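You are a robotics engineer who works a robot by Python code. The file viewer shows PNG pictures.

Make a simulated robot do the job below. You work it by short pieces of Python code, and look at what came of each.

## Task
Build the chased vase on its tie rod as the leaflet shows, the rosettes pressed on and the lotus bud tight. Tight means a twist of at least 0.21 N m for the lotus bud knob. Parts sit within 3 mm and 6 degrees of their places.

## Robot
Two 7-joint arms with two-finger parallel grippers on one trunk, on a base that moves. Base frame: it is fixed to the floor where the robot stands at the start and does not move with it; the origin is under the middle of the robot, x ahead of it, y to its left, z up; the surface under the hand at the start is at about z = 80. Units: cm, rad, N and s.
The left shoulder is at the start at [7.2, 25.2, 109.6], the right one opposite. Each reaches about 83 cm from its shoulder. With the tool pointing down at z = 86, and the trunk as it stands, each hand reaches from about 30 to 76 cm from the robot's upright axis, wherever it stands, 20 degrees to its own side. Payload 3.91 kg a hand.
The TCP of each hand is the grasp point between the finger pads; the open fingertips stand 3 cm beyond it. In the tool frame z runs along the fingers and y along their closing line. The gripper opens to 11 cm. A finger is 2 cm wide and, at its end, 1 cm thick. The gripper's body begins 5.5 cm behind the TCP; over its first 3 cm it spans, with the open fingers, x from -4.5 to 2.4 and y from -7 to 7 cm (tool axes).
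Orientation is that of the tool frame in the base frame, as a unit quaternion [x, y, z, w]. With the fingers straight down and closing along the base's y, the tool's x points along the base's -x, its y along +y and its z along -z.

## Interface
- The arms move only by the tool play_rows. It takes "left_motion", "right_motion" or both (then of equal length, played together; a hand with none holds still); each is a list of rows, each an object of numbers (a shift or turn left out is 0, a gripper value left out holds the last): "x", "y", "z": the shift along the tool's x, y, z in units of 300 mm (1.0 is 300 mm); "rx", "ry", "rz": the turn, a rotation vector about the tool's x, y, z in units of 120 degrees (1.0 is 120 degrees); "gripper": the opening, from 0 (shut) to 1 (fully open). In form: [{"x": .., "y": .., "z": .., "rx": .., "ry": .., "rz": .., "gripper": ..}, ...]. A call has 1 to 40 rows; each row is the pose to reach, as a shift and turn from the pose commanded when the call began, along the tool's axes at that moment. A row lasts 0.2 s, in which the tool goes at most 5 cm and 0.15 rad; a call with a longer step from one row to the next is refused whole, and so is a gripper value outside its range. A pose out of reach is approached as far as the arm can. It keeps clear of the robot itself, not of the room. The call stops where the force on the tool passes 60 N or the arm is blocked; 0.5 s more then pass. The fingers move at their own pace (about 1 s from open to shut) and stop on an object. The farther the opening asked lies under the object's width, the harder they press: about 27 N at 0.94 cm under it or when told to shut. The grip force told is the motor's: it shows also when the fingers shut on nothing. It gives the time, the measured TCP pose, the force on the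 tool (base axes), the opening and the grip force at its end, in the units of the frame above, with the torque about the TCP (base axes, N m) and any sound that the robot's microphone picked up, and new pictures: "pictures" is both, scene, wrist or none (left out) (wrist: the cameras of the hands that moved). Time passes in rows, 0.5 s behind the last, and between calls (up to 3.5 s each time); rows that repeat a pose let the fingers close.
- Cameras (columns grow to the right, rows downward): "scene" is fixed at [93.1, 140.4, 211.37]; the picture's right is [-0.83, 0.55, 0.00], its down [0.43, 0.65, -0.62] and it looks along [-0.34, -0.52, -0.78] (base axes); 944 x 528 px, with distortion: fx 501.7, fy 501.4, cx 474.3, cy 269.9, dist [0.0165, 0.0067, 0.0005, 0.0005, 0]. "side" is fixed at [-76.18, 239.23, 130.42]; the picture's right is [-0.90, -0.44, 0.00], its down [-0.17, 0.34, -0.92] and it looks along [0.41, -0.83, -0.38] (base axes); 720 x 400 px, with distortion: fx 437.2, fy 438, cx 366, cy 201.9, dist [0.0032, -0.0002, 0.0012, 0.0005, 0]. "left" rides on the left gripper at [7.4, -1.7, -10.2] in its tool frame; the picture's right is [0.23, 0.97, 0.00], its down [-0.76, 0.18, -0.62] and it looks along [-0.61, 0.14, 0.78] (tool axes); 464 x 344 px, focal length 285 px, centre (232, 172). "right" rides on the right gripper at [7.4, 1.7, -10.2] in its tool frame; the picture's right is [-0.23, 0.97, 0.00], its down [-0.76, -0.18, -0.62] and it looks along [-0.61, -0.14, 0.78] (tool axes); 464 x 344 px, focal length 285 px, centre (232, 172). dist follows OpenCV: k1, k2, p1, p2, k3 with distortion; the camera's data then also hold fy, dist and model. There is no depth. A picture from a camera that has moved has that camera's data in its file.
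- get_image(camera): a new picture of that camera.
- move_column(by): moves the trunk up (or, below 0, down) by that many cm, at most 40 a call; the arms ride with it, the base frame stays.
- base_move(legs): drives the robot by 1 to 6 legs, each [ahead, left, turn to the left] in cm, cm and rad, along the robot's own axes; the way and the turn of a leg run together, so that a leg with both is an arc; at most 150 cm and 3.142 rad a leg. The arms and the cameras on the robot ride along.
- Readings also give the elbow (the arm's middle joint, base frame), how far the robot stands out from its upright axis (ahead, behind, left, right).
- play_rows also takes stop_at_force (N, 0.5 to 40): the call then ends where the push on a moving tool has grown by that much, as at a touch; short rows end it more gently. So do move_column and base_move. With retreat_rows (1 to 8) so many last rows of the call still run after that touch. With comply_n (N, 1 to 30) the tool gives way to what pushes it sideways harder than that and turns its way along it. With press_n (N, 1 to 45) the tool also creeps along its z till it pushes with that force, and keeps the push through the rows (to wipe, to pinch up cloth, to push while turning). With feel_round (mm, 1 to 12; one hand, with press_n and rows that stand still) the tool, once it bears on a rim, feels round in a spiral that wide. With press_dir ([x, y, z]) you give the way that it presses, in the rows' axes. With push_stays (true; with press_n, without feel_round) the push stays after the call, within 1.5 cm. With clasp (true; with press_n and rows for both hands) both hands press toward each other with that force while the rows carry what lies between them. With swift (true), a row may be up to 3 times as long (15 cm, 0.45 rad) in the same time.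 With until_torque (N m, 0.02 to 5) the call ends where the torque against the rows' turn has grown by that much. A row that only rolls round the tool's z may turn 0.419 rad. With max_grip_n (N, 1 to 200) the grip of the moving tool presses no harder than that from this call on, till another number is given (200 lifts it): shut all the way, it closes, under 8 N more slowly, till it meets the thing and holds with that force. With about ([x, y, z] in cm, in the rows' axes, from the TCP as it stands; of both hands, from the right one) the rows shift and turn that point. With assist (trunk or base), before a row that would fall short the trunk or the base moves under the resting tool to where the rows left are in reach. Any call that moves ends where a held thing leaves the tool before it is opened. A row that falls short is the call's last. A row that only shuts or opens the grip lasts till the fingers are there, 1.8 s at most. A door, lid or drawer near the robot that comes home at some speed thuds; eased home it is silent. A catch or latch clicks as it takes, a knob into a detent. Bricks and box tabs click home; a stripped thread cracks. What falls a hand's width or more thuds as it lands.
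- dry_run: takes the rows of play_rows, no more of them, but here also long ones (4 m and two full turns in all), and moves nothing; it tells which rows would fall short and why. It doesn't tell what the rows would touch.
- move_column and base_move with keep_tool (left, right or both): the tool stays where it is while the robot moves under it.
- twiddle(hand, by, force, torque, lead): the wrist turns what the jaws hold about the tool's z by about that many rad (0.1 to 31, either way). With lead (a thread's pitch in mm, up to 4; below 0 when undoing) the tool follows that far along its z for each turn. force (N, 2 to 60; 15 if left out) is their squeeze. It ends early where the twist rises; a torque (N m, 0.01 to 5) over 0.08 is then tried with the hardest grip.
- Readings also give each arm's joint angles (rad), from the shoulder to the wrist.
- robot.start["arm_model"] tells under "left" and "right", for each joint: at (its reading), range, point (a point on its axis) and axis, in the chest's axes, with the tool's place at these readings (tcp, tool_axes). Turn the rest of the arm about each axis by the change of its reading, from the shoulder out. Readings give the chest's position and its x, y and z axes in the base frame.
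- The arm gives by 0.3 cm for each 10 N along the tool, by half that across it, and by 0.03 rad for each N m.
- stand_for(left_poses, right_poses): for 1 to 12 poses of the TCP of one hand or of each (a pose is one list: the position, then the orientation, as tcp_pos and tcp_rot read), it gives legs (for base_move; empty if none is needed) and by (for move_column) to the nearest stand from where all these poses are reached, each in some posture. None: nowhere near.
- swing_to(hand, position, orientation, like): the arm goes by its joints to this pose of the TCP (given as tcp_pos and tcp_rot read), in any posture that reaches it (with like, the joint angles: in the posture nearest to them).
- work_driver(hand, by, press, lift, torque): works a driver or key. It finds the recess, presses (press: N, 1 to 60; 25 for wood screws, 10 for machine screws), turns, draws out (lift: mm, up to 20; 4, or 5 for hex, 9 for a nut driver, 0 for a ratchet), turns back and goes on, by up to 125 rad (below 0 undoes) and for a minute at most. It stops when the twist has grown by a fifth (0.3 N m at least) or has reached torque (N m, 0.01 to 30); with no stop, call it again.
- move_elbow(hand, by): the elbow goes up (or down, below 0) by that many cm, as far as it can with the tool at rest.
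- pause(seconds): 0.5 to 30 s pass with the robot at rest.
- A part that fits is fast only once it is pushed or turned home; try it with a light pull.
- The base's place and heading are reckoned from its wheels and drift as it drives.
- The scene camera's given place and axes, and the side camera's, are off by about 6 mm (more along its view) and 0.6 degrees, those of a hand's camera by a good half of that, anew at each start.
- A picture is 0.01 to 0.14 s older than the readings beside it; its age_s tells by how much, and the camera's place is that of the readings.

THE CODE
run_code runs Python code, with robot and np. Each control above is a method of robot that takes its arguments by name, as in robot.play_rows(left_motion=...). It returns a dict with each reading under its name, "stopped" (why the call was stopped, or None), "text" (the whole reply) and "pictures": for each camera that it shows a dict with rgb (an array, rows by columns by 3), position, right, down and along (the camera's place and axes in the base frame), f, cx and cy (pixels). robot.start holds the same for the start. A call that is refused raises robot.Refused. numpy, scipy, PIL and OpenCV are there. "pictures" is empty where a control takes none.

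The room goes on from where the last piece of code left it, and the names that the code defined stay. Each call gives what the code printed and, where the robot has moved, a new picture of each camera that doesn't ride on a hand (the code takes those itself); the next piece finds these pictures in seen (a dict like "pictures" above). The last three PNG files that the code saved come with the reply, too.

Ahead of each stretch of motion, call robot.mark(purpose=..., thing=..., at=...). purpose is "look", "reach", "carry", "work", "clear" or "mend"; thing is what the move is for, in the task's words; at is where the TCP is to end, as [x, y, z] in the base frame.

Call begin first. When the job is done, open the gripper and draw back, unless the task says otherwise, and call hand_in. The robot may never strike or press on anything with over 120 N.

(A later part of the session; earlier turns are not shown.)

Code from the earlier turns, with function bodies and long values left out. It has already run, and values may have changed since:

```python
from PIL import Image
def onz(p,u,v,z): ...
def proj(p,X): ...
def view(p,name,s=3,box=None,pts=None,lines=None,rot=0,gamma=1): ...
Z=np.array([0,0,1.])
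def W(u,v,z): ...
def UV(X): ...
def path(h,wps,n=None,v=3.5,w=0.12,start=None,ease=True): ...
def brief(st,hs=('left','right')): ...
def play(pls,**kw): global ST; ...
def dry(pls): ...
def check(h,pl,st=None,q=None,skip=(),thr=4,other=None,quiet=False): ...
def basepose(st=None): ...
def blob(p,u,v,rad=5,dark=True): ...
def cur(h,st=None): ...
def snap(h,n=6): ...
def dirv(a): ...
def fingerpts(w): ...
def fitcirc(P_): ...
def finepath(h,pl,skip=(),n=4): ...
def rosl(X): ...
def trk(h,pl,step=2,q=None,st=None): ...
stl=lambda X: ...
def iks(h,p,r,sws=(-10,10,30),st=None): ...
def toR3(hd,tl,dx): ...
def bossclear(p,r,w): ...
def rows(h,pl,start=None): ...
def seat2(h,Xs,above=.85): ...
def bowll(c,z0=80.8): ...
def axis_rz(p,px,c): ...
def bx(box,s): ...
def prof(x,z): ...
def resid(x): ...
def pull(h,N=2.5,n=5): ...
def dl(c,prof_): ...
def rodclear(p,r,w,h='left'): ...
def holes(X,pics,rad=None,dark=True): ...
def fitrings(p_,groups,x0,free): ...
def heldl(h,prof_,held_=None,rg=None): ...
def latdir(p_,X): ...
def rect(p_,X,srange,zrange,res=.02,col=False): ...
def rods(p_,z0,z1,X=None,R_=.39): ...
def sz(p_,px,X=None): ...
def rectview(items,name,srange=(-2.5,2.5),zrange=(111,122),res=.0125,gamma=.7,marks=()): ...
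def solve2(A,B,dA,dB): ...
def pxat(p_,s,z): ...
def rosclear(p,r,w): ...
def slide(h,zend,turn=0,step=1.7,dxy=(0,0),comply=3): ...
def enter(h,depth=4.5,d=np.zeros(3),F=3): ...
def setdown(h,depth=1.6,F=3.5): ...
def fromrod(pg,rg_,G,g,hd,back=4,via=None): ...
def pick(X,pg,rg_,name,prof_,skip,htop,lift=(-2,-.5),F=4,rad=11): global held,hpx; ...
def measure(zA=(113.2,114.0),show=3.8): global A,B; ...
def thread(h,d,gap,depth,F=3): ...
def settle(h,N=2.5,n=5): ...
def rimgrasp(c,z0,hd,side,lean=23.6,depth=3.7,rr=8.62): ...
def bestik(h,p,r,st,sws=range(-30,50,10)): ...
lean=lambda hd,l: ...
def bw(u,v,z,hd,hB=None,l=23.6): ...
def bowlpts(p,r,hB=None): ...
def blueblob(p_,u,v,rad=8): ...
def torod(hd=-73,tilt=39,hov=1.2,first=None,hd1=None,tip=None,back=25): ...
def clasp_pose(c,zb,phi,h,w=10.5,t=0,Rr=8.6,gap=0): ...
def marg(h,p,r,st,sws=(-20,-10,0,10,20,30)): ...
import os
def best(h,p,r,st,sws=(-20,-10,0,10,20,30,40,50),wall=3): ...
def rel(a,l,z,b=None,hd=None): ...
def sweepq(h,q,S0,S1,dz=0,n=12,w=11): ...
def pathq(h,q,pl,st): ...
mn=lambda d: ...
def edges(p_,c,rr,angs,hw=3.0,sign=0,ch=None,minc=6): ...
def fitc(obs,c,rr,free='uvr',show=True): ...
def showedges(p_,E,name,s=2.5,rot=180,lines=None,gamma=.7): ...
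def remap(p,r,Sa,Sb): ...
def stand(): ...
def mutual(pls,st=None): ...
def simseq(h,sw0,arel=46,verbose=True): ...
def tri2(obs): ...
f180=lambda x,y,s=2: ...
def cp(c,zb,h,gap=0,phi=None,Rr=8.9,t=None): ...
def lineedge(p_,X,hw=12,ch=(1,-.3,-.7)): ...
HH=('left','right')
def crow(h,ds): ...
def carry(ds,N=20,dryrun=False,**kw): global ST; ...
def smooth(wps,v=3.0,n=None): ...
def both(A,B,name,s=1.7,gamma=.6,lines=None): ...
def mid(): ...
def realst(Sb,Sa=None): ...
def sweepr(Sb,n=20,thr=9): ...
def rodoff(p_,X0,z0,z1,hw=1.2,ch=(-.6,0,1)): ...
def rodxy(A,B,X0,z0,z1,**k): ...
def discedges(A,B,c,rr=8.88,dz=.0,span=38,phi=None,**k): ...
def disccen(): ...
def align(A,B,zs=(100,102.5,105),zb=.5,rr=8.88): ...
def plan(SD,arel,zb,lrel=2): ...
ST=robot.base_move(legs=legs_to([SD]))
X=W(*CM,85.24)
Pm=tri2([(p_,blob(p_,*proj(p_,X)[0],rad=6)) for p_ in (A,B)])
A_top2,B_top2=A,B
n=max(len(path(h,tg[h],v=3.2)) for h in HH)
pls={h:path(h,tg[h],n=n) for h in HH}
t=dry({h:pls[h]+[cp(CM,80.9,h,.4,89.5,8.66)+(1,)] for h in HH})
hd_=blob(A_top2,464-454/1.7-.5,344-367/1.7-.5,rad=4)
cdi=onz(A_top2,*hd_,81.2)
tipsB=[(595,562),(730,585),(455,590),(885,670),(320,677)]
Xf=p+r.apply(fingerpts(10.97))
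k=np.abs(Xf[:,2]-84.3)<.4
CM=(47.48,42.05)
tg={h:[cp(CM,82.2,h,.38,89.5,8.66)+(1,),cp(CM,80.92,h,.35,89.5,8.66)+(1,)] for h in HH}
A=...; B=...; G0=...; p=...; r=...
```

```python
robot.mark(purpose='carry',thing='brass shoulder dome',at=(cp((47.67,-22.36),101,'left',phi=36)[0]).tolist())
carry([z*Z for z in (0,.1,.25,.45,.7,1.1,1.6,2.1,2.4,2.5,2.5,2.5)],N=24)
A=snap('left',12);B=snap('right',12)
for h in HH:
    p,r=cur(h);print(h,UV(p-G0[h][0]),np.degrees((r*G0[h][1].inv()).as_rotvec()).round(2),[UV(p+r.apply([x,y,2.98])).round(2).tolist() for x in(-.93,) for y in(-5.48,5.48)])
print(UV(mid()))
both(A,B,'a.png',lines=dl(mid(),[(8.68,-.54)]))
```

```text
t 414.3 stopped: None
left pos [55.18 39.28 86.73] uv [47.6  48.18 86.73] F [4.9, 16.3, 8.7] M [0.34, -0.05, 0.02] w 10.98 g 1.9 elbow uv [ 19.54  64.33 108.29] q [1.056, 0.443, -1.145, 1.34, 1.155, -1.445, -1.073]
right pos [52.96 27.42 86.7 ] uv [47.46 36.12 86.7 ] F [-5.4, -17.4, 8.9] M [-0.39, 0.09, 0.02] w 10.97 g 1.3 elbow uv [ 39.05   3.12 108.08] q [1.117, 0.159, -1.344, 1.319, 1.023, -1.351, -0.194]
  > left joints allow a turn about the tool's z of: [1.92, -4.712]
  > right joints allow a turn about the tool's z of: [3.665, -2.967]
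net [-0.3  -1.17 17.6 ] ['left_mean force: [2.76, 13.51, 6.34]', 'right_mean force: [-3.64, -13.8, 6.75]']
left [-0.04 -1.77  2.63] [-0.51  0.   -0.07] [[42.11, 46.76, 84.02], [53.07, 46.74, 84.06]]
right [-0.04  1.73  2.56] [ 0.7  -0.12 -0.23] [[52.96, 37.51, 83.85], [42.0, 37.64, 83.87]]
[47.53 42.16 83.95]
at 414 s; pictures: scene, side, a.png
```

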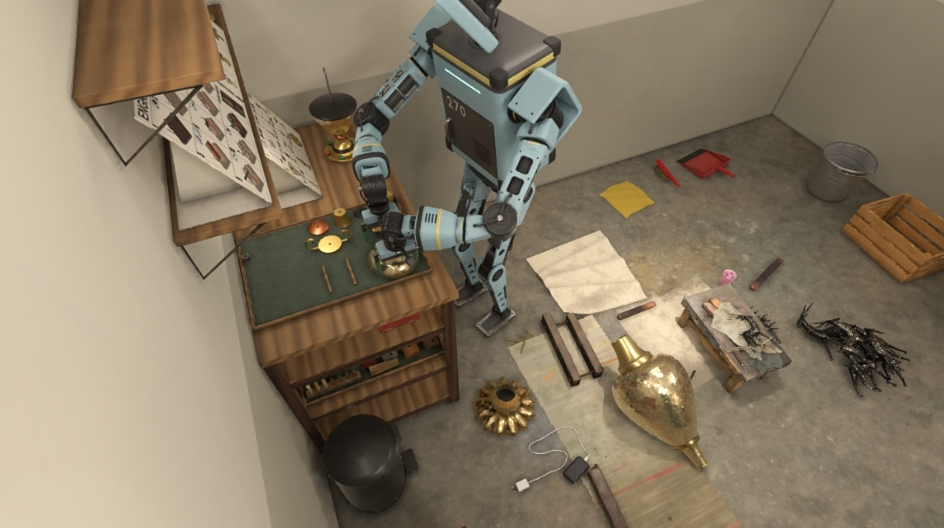

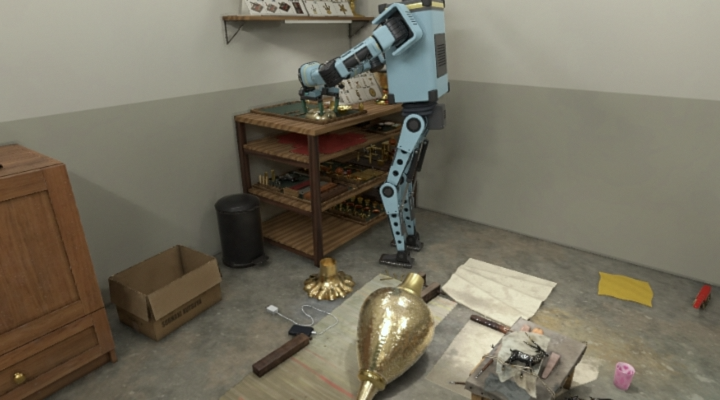

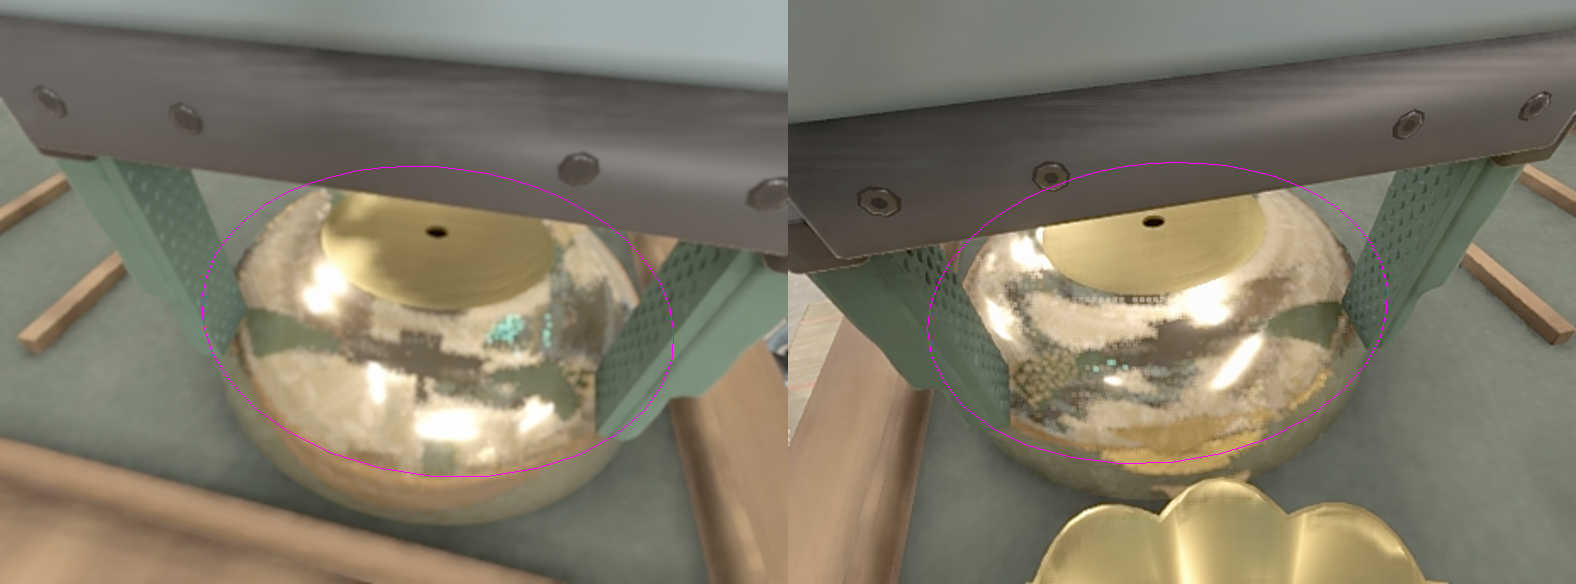

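```python
Pm=tri2([(A,blob(A,464-436/1.7-.5,344-231/1.7-.5,rad=8)),(B,blob(B,464-(1153-788)/1.7-.5,344-221/1.7-.5,rad=8))]);CM=tuple(UV(Pm)[:2])
A_slip,B_slip=A,B
TL=-0.5
robot.mark(purpose='mend',thing='brass shoulder dome',at=cp(CM,80.8,'left',.3,89.5,8.66)[0].tolist())
tg={}
for h in HH:
    p,r=cur(h);o=dirv(89.5 if h=='left' else 269.5)
    tg[h]=[(p+o*1.0+.3*Z,r,1),cp(CM,83.3,h,.75,89.5,8.66)+(1,)]
n=max(len(path(h,tg[h],v=1.2,w=.05)) for h in HH);pls={h:path(h,tg[h],n=n,v=1.2,w=.05) for h in HH}
for h in HH:check(h,pls[h],thr=3,skip=('slat1',))
t=dry(pls);print(t,mutual(pls))
if t.startswith('every'):
    play(pls);A=snap('left',10);B=snap('right',10)
    for h in HH:print(h,UV(cur(h)[0]-tg[h][-1][0]),np.degrees((cur(h)[1]*tg[h][-1][1].inv()).as_rotvec()).round(2))
    both(A,B,'a.png',lines=dl(W(*CM,0),[(8.68,80.8),(4.3,85.24)]))
    view(A,'b.png',7,box=(464-380,344-310,464-150,344-200),rot=180,gamma=.55)
```

```text
tri [47.56 42.39 85.24] [[0.1, 0.0], [0.1, -0.0]] [[47.55, 42.39], [47.57, 42.39]]
left n 7 err 0.00 0.000 q [ 1.1   0.43 -1.23  1.33  1.03 -1.51 -1.02] margin 0.50 j6 dq 0.03 elb [ 20.  65. 109.] {'dome': (0.7, 'finger', 0)}
right n 7 err 0.02 0.000 q [ 1.16  0.12 -1.4   1.26  1.03 -1.5  -0.18] margin 0.50 j6 dq 0.04 elb [ 39.   5. 109.] {'dish': (2.0, 'finger', 6), 'dome': (0.7, 'finger', 0)}
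every row is in reach (6.8, 'motor', 'motor')
t 416.1 stopped: None
left pos [55.35 40.89 85.9 ] uv [47.5 49.8 85.9] F [-1.4, 0.6, 0.5] M [-0.02, -0.03, -0.01] w 10.93 g 0.1 elbow uv [ 20.45  64.2  108.73] q [1.091, 0.426, -1.227, 1.342, 1.028, -1.501, -1.012]
right pos [52.72 26.12 86.16] uv [47.44 34.8  86.16] F [-0.3, 1.0, -0.3] M [0.0, 0.02, 0.0] w 10.93 g 0.0 elbow uv [ 39.21   4.98 108.97] q [1.155, 0.106, -1.396, 1.253, 1.021, -1.485, -0.182]
  > left joints allow a turn about the tool's z of: [2.094, -4.712]
  > right joints allow a turn about the tool's z of: [3.665, -2.793]
left [-0.1  -0.97 -0.36] [-0.86  0.22 -0.34]
right [-0.12  0.76 -0.18] [ 1.25 -0.38  0.33]
at 416 s; pictures: scene, side, a.png, b.png
```

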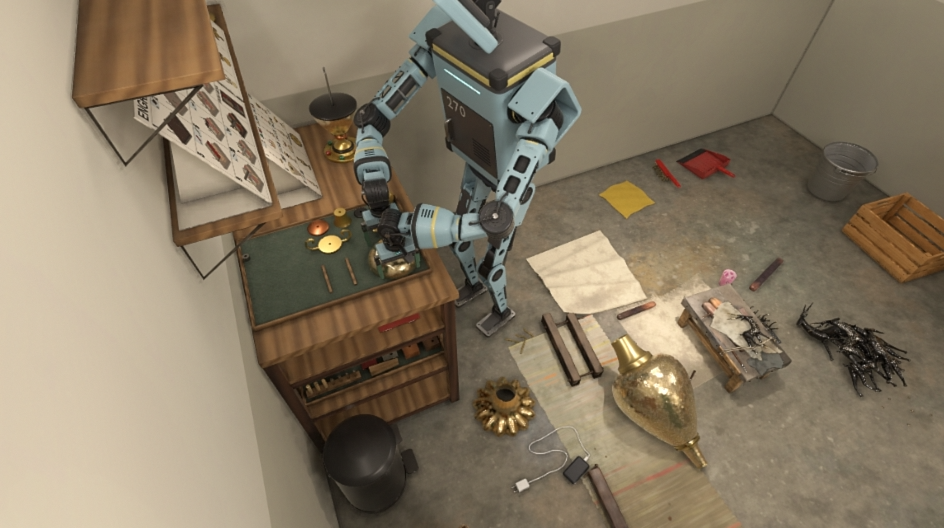

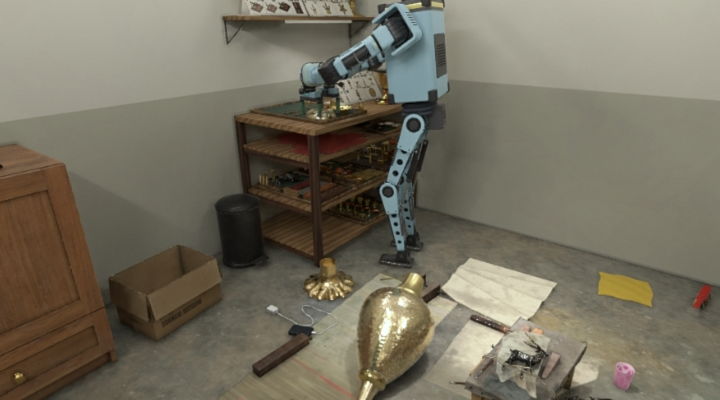

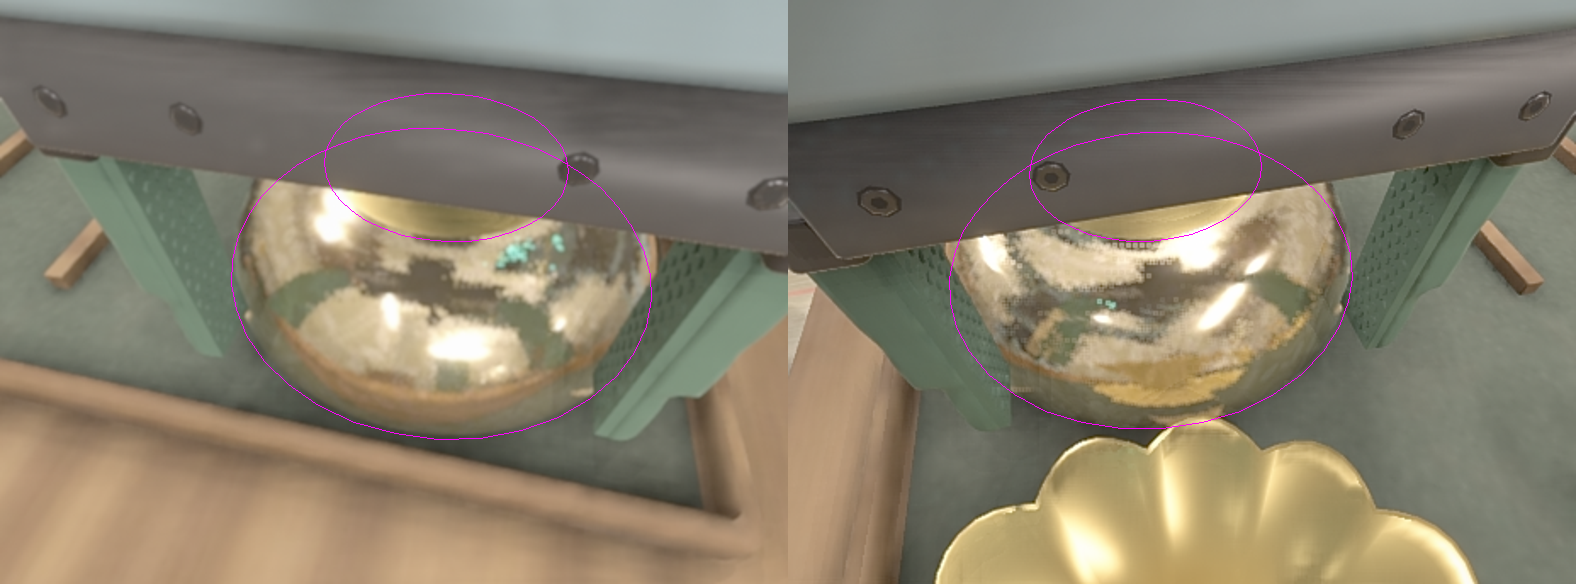

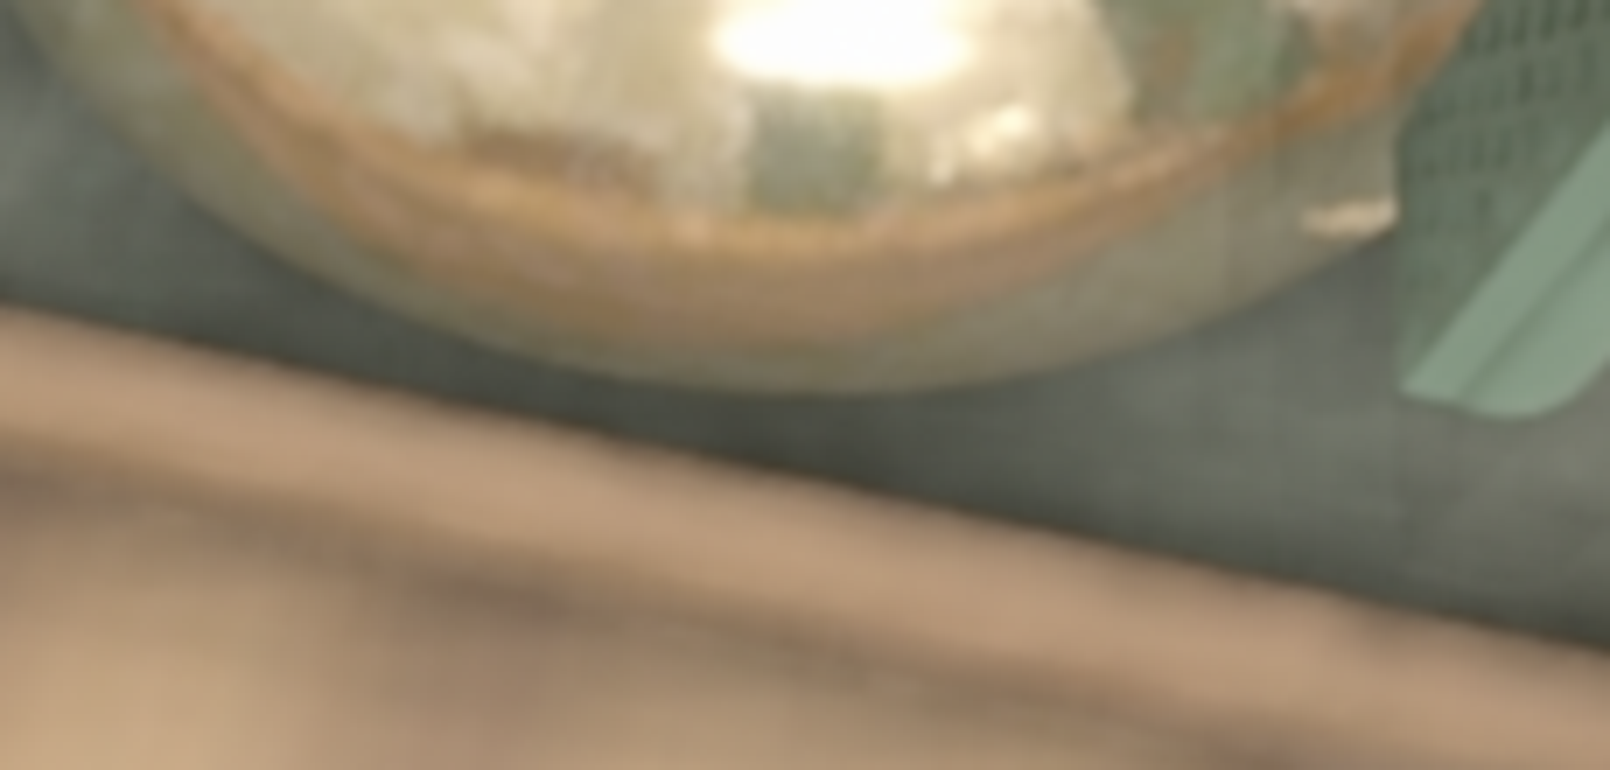

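```python
for u in (42,47.5,50):
    pa=lineedge(A,W(u,51.6,81.7),14);print(u,[UV(onz(A,*pa,z))[1].round(2) for z in (81.4,81.6,81.8)])
cm=W(*CM,80.8);EA=edges(A,cm,8.62,np.arange(58,122,3),hw=4,sign=1,ch=[-1,0,1],minc=1);EB=edges(B,cm,8.62,list(np.arange(-125,-98,3))+list(np.arange(-72,-40,3)),hw=4,sign=1,ch=[-1,0,1],minc=1)
fitc([(A,EA),(B,EB)],cm,8.62,'uvr')
for h in HH:
    p,r=cp(CM,80.8,h,.25,89.5,8.64);print(h,[UV(p+r.apply([x,y,2.98])).round(2).tolist() for x in(-.93,.93) for y in(-5.48,5.48)])
```

```text
42 [np.float64(51.69), np.float64(51.76), np.float64(51.84)]
47.5 [np.float64(51.65), np.float64(51.73), np.float64(51.8)]
50 [np.float64(51.62), np.float64(51.7), np.float64(51.78)]
{'u': 47.482, 'v': 42.355, 'z': 80.8, 'r': 8.538} n 42 med 0.19 p90 0.38
left [[42.14, 49.37, 80.8], [53.1, 49.28, 80.8], [42.16, 51.23, 80.82], [53.12, 51.14, 80.82]]
right [[52.98, 35.41, 80.8], [42.02, 35.51, 80.8], [52.96, 33.55, 80.82], [42.0, 33.65, 80.82]]
at 416 s; pictures: none, as the robot has not moved
```

```python
CM=(47.52,42.37)
tg={h:[cp(CM,82.2,h,.3,89.5,8.56)+(1,),cp(CM,81.1,h,.3,89.5,8.56)+(1,),cp(CM,80.62,h,.28,89.5,8.56)+(1,)] for h in HH}
pls={h:path(h,tg[h],n=8) for h in HH}
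for h in HH:pls[h]+=[pls[h][-1]]*2
RC={h:basepose()[1].inv()*tg[h][-1][1] for h in HH}
play(pls);A=snap('left',8);B=snap('right',8);print([l for l in ST['text'].split('\n') if 'mean' in l])
def tips():
    for h in HH:
        p,r=cur(h);print(h,[UV(p+r.apply([x,y,2.98])).round(2).tolist() for x in(-.93,.93) for y in(-5.48,5.48)])
tips();both(A,B,'a.png',lines=dl(W(*CM,0),[(8.54,80.8)]))
```

```text
t 418.1 stopped: None
left pos [55.48 41.22 83.92] uv [47.57 50.14 83.92] F [-0.9, 2.5, 5.3] M [-0.05, -0.21, 0.01] w 10.92 g 0.0 elbow uv [ 20.62  63.89 107.86] q [1.068, 0.408, -1.239, 1.285, 1.002, -1.459, -1.028]
right pos [52.67 25.88 83.86] uv [47.44 34.55 83.86] F [0.2, -1.2, 4.7] M [0.01, 0.05, -0.02] w 10.92 g 0.0 elbow uv [ 38.33   6.03 108.23] q [1.131, 0.075, -1.412, 1.169, 1.004, -1.459, -0.208]
  > left joints allow a turn about the tool's z of: [2.094, -4.712]
  > right joints allow a turn about the tool's z of: [3.665, -2.793]
['left_mean force: [-0.71, 1.11, 4.81]', 'right_mean force: [0.22, -0.66, 4.46]']
left [[42.01, 49.29, 80.92], [52.97, 49.25, 80.92], [42.02, 51.15, 80.93], [52.98, 51.11, 80.93]]
right [[52.92, 35.41, 80.87], [41.96, 35.55, 80.87], [52.89, 33.55, 80.89], [41.94, 33.69, 80.89]]
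at 418 s; pictures: scene, side, a.png
```

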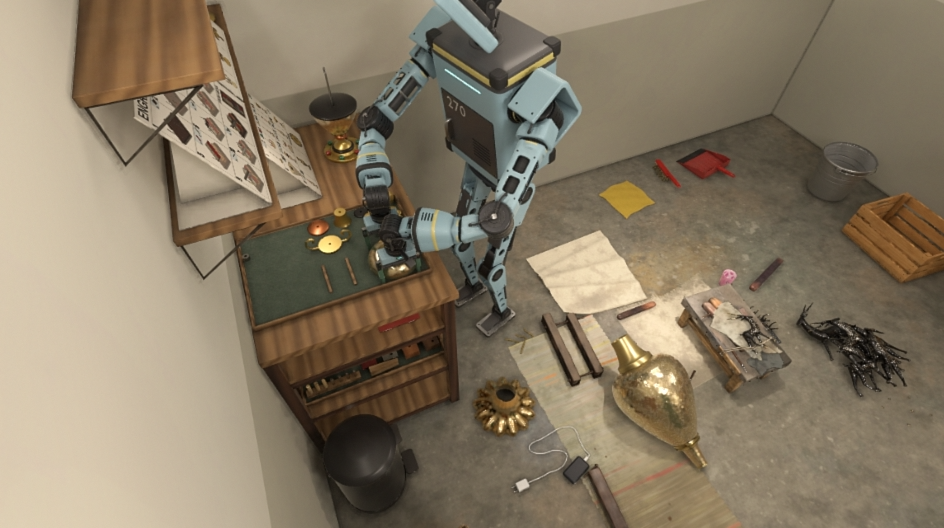

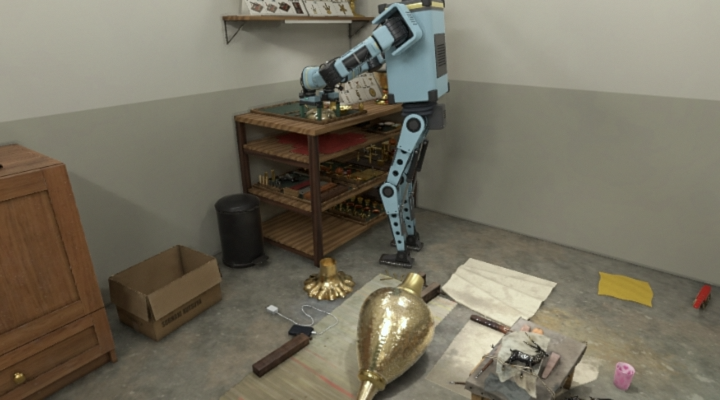

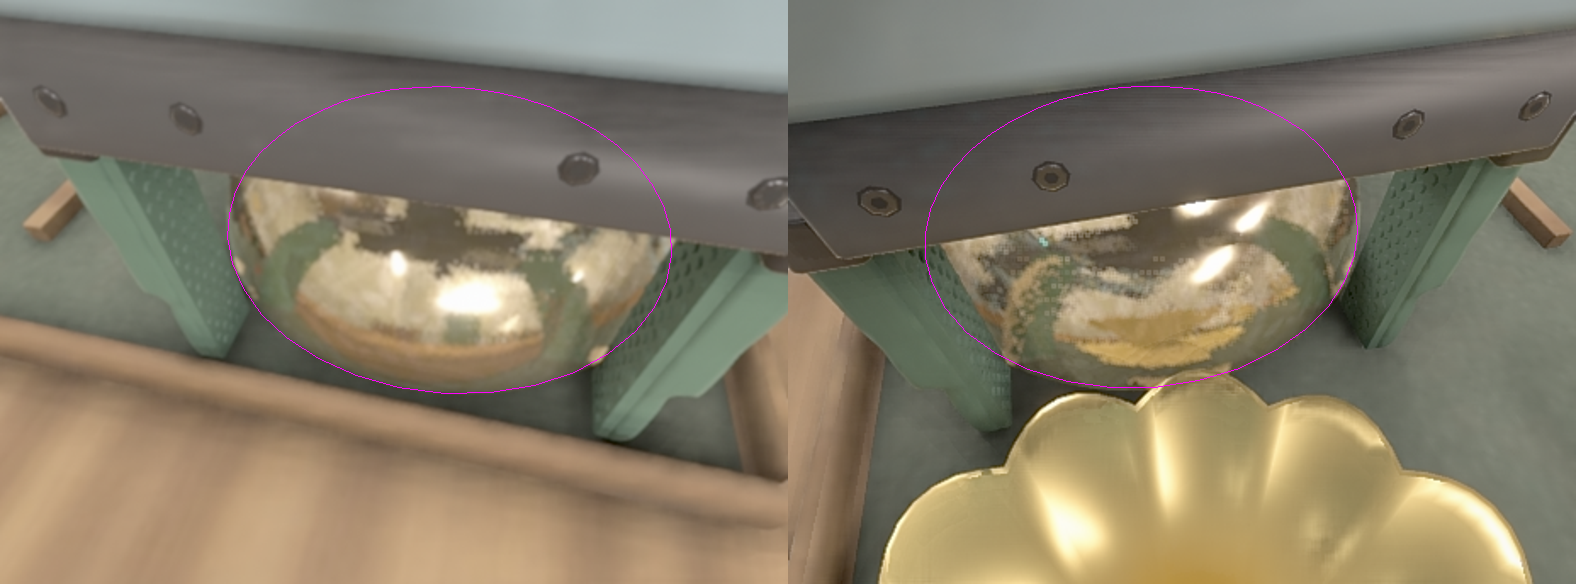

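```python
PRE={h:cur(h) for h in HH}
def rep():
    global A,B
    A=snap('left',6);B=snap('right',6);ax=dirv(np.degrees(np.arctan2(*UV(cur('left')[0]-cur('right')[0])[1::-1])))
    T=[cur(h)[0]+cur(h)[1].apply([-.93,0,2.98]) for h in HH];F=[np.array(ST.get(h+'_mean force',ST[h+'_ft_force'])) for h in HH]
    print('half %.3f'%(np.linalg.norm((T[0]-T[1])[:2])/2),'z',np.round([T[0][2],T[1][2]],3),'Fh',np.round([F[0]@ax,-F[1]@ax],1),'Fz',np.round([F[0][2],F[1][2]],1),'lean',np.round([np.degrees(np.arcsin(-s*cur(h)[1].apply([0,0,1])@ax)) for s,h in zip((1,-1),HH)],2),'mid',UV(mid()))
carry([np.zeros(3)]*9,N=32);rep();tips()
both(A,B,'a.png',lines=dl(mid()*[1,1,0],[(8.54,80.85)]))
```

```text
t 420.1 stopped: None
left pos [55.32 40.78 83.79] uv [47.48 49.68 83.79] F [5.5, 29.7, 5.3] M [0.83, -0.22, -0.18] w 11.01 g 1.4 elbow uv [ 20.7   63.22 107.89] q [1.073, 0.387, -1.255, 1.286, 0.962, -1.485, -0.991]
right pos [52.91 26.5  83.86] uv [47.57 35.2  83.86] F [-11.9, -34.1, 14.7] M [-0.95, 0.21, 0.27] w 10.98 g 1.2 elbow uv [ 38.1    7.66 108.65] q [1.145, 0.019, -1.421, 1.089, 1.002, -1.494, -0.227]
  > left joints allow a turn about the tool's z of: [2.094, -4.712]
  > right joints allow a turn about the tool's z of: [3.491, -2.793]
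net [-5.55 -5.43 20.  ] ['left_mean force: [4.73, 21.31, 5.77]', 'right_mean force: [-9.33, -25.76, 13.53]']
half 6.506 z [80.74 80.77] Fh [21.8 26.9] Fz [ 5.8 13.5] lean [-2.86 -3.74] mid [47.56 42.43 80.75]
left [[42.02, 48.92, 80.74], [52.98, 48.95, 80.74], [42.02, 50.78, 80.83], [52.98, 50.81, 80.83]]
right [[53.09, 35.87, 80.77], [42.13, 35.98, 80.77], [53.07, 34.01, 80.89], [42.11, 34.12, 80.89]]
at 420 s; pictures: scene, side, a.png
```

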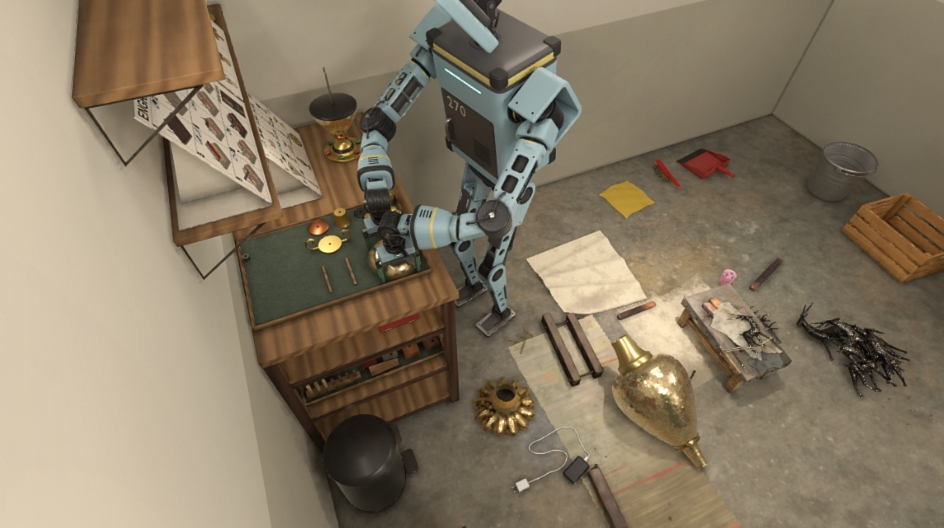

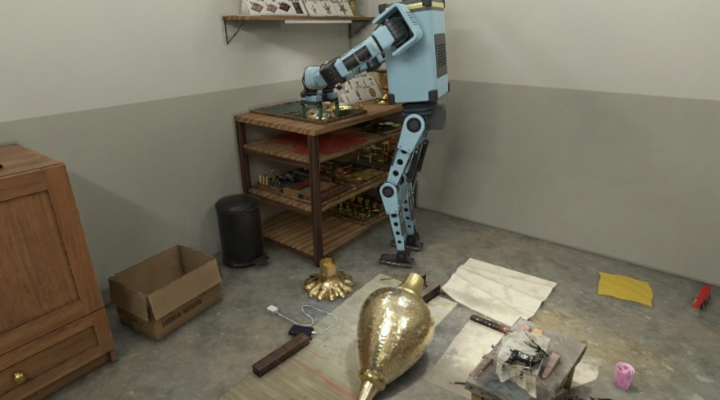

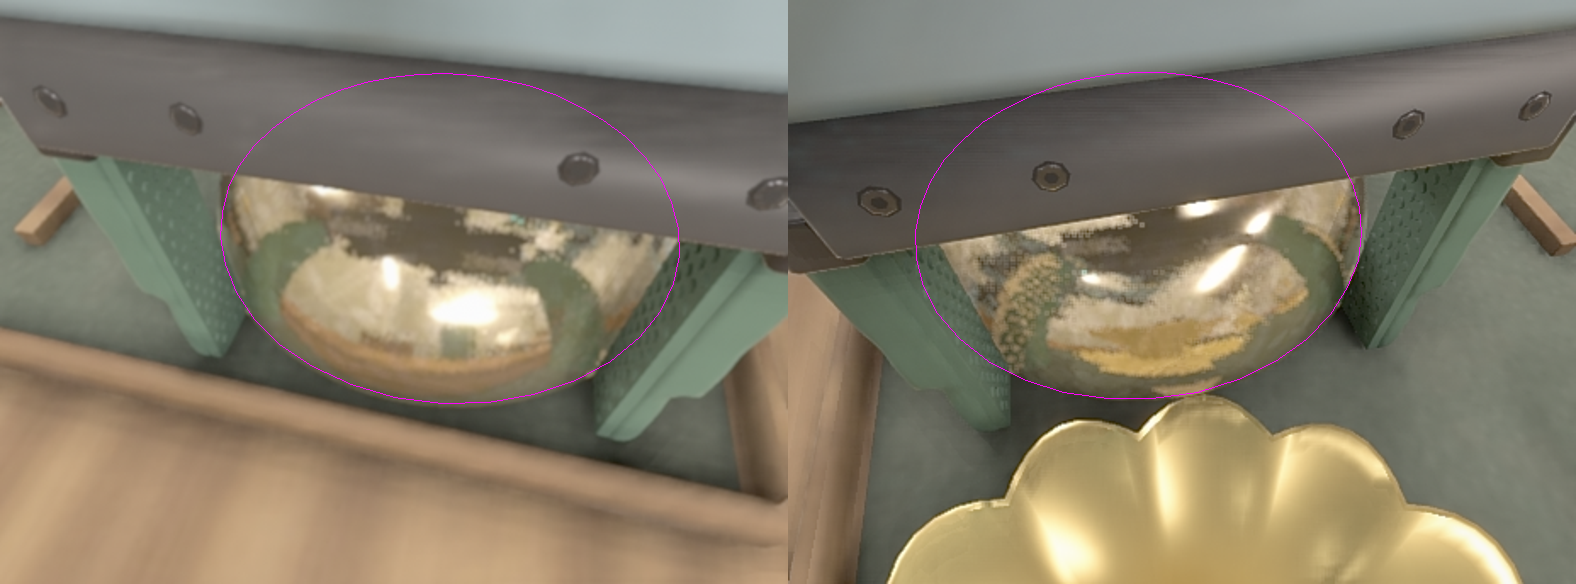

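```python
def carry2(dl_,dr_,N,**kw):
    global ST
    ST=robot.play_rows(left_motion=crow('left',dl_),right_motion=crow('right',dr_),clasp=True,press_n=N,**kw);brief(ST,list(HH));return ST
s=[.15,.35,.55,.75,.9,1,1,1,1]
carry2([.55*x*Z for x in s],[1.0*x*Z for x in s],32);rep()
both(A,B,'a.png',lines=dl(mid()*[1,1,0],[(8.54,80.85)]))
```

```text
t 422.1 stopped: None
left pos [55.45 40.84 84.2 ] uv [47.6  49.77 84.2 ] F [7.7, 30.8, -1.7] M [0.92, -0.25, -0.06] w 11.01 g 1.7 elbow uv [ 21.12  63.22 108.29] q [1.079, 0.387, -1.257, 1.293, 0.96, -1.497, -0.983]
right pos [53.15 26.7  84.12] uv [47.77 35.44 84.12] F [-8.2, -31.8, -1.6] M [-0.96, 0.25, 0.44] w 10.98 g 1.0 elbow uv [ 37.91   8.03 108.76] q [1.152, 0.016, -1.417, 1.089, 1.005, -1.504, -0.229]
  > left joints allow a turn about the tool's z of: [2.094, -4.712]
  > right joints allow a turn about the tool's z of: [2.618, -2.793]
half 6.498 z [81.12 81.1 ] Fh [31.7 32.1] Fz [-1.9 -1.3] lean [-3.32 -3.98] mid [47.7  42.55 81.11]
at 422 s; pictures: scene, side, a.png
```

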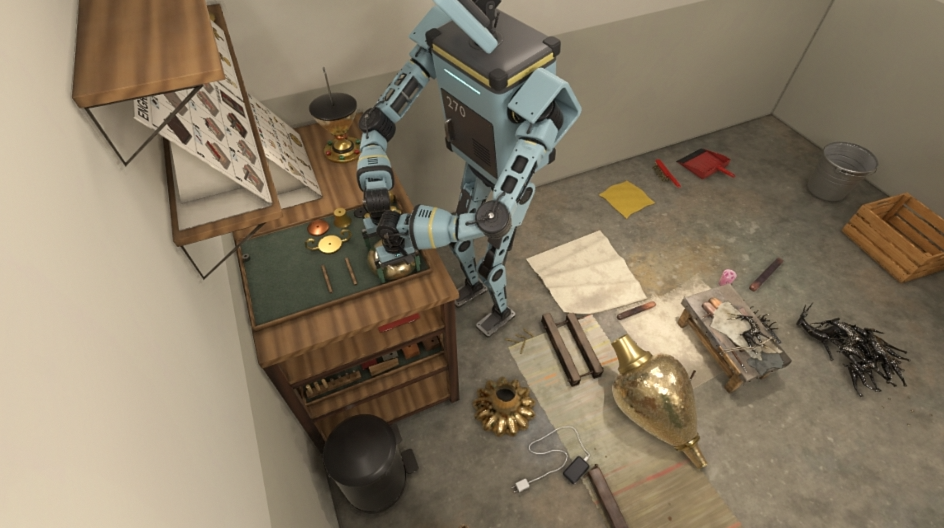

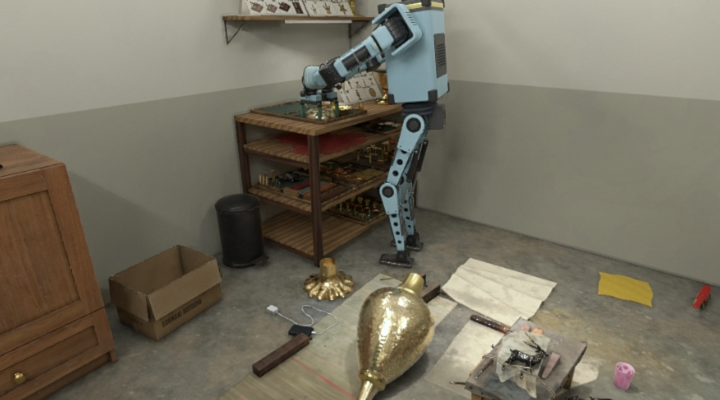

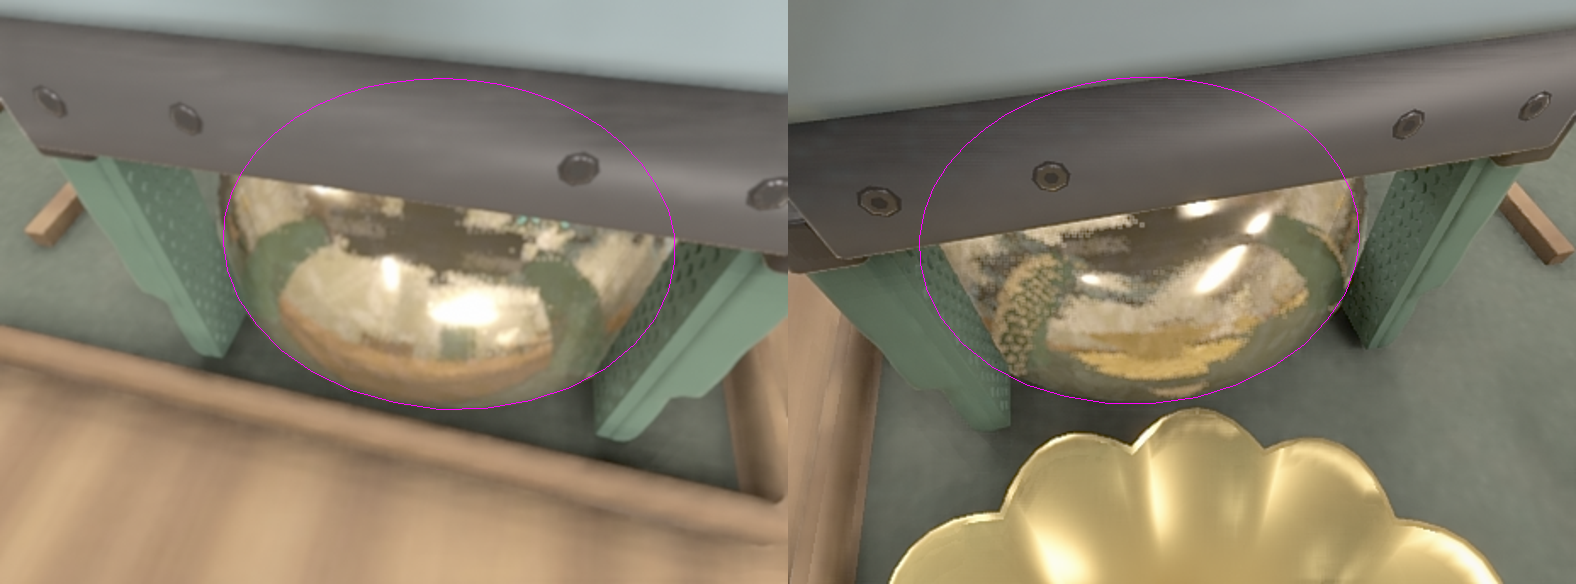

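```python
robot.mark(purpose='carry',thing='brass shoulder dome',at=(cp((47.67,-22.36),101,'left',phi=36)[0]).tolist())
A1,B1=snap('left',12),snap('right',12)
s=[.08,.22,.4,.6,.78,.92,1,1,1,1]
carry([1.5*x*Z for x in s],N=32);rep()
import cv2
def shift(P,Q,box):
    a=cv2.cvtColor(np.float32(P['rgb']),cv2.COLOR_RGB2GRAY)[box[1]:box[3],box[0]:box[2]];b=cv2.cvtColor(np.float32(Q['rgb']),cv2.COLOR_RGB2GRAY)[box[1]:box[3],box[0]:box[2]]
    return np.round(cv2.phaseCorrelate(a,b)[0],2)
def rimpx(p_):
    c=mid()+.08*Z;phi=np.degrees(np.arctan2(*UV(cur('left')[0]-cur('right')[0])[1::-1]))+(0 if p_['hand']=='left' else 180)
    return edges(p_,c,8.54,np.arange(phi-32,phi+33,2),hw=4,sign=0,minc=2)
A=snap('left',12);B=snap('right',12)
def strip(ps,name,box,s=6):
    ims=[]
    for p_ in ps:view(p_,'t1.png',s,box=box,rot=180,gamma=.55);ims.append(np.asarray(Image.open('t1.png')))
    os.remove('t1.png');Image.fromarray(np.vstack(ims)).save(name)
strip([A1,A],'a.png',(464-375,344-255,464-125,344-170));strip([B1,B],'b.png',(464-345,344-250,464-110,344-165))
```

```text
t 424.3 stopped: None
left pos [55.5  40.84 85.43] uv [47.65 49.77 85.43] F [8.8, 29.7, -1.5] M [0.96, -0.23, 0.03] w 11.01 g 1.6 elbow uv [ 21.1   63.47 108.29] q [1.093, 0.398, -1.246, 1.326, 0.97, -1.529, -0.97]
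right pos [53.12 26.61 85.6 ] uv [47.75 35.35 85.6 ] F [-8.4, -31.6, -0.7] M [-0.96, 0.24, 0.55] w 10.98 g 1.3 elbow uv [ 38.66   7.74 109.16] q [1.168, 0.028, -1.407, 1.126, 1.016, -1.536, -0.216]
  > left joints allow a turn about the tool's z of: [2.094, -4.712]
  > right joints allow a turn about the tool's z of: [2.618, -2.793]
net [ 0.72 -1.8  -2.2 ] ['left_mean force: [8.71, 31.18, -1.98]', 'right_mean force: [-8.5, -31.11, -1.44]']
half 6.464 z [82.35 82.46] Fh [32.2 32.1] Fz [-2.  -1.4] lean [-3.37 -3.92] mid [47.69 42.57 82.4 ]
at 424 s; pictures: scene, side, a.png, b.png
```

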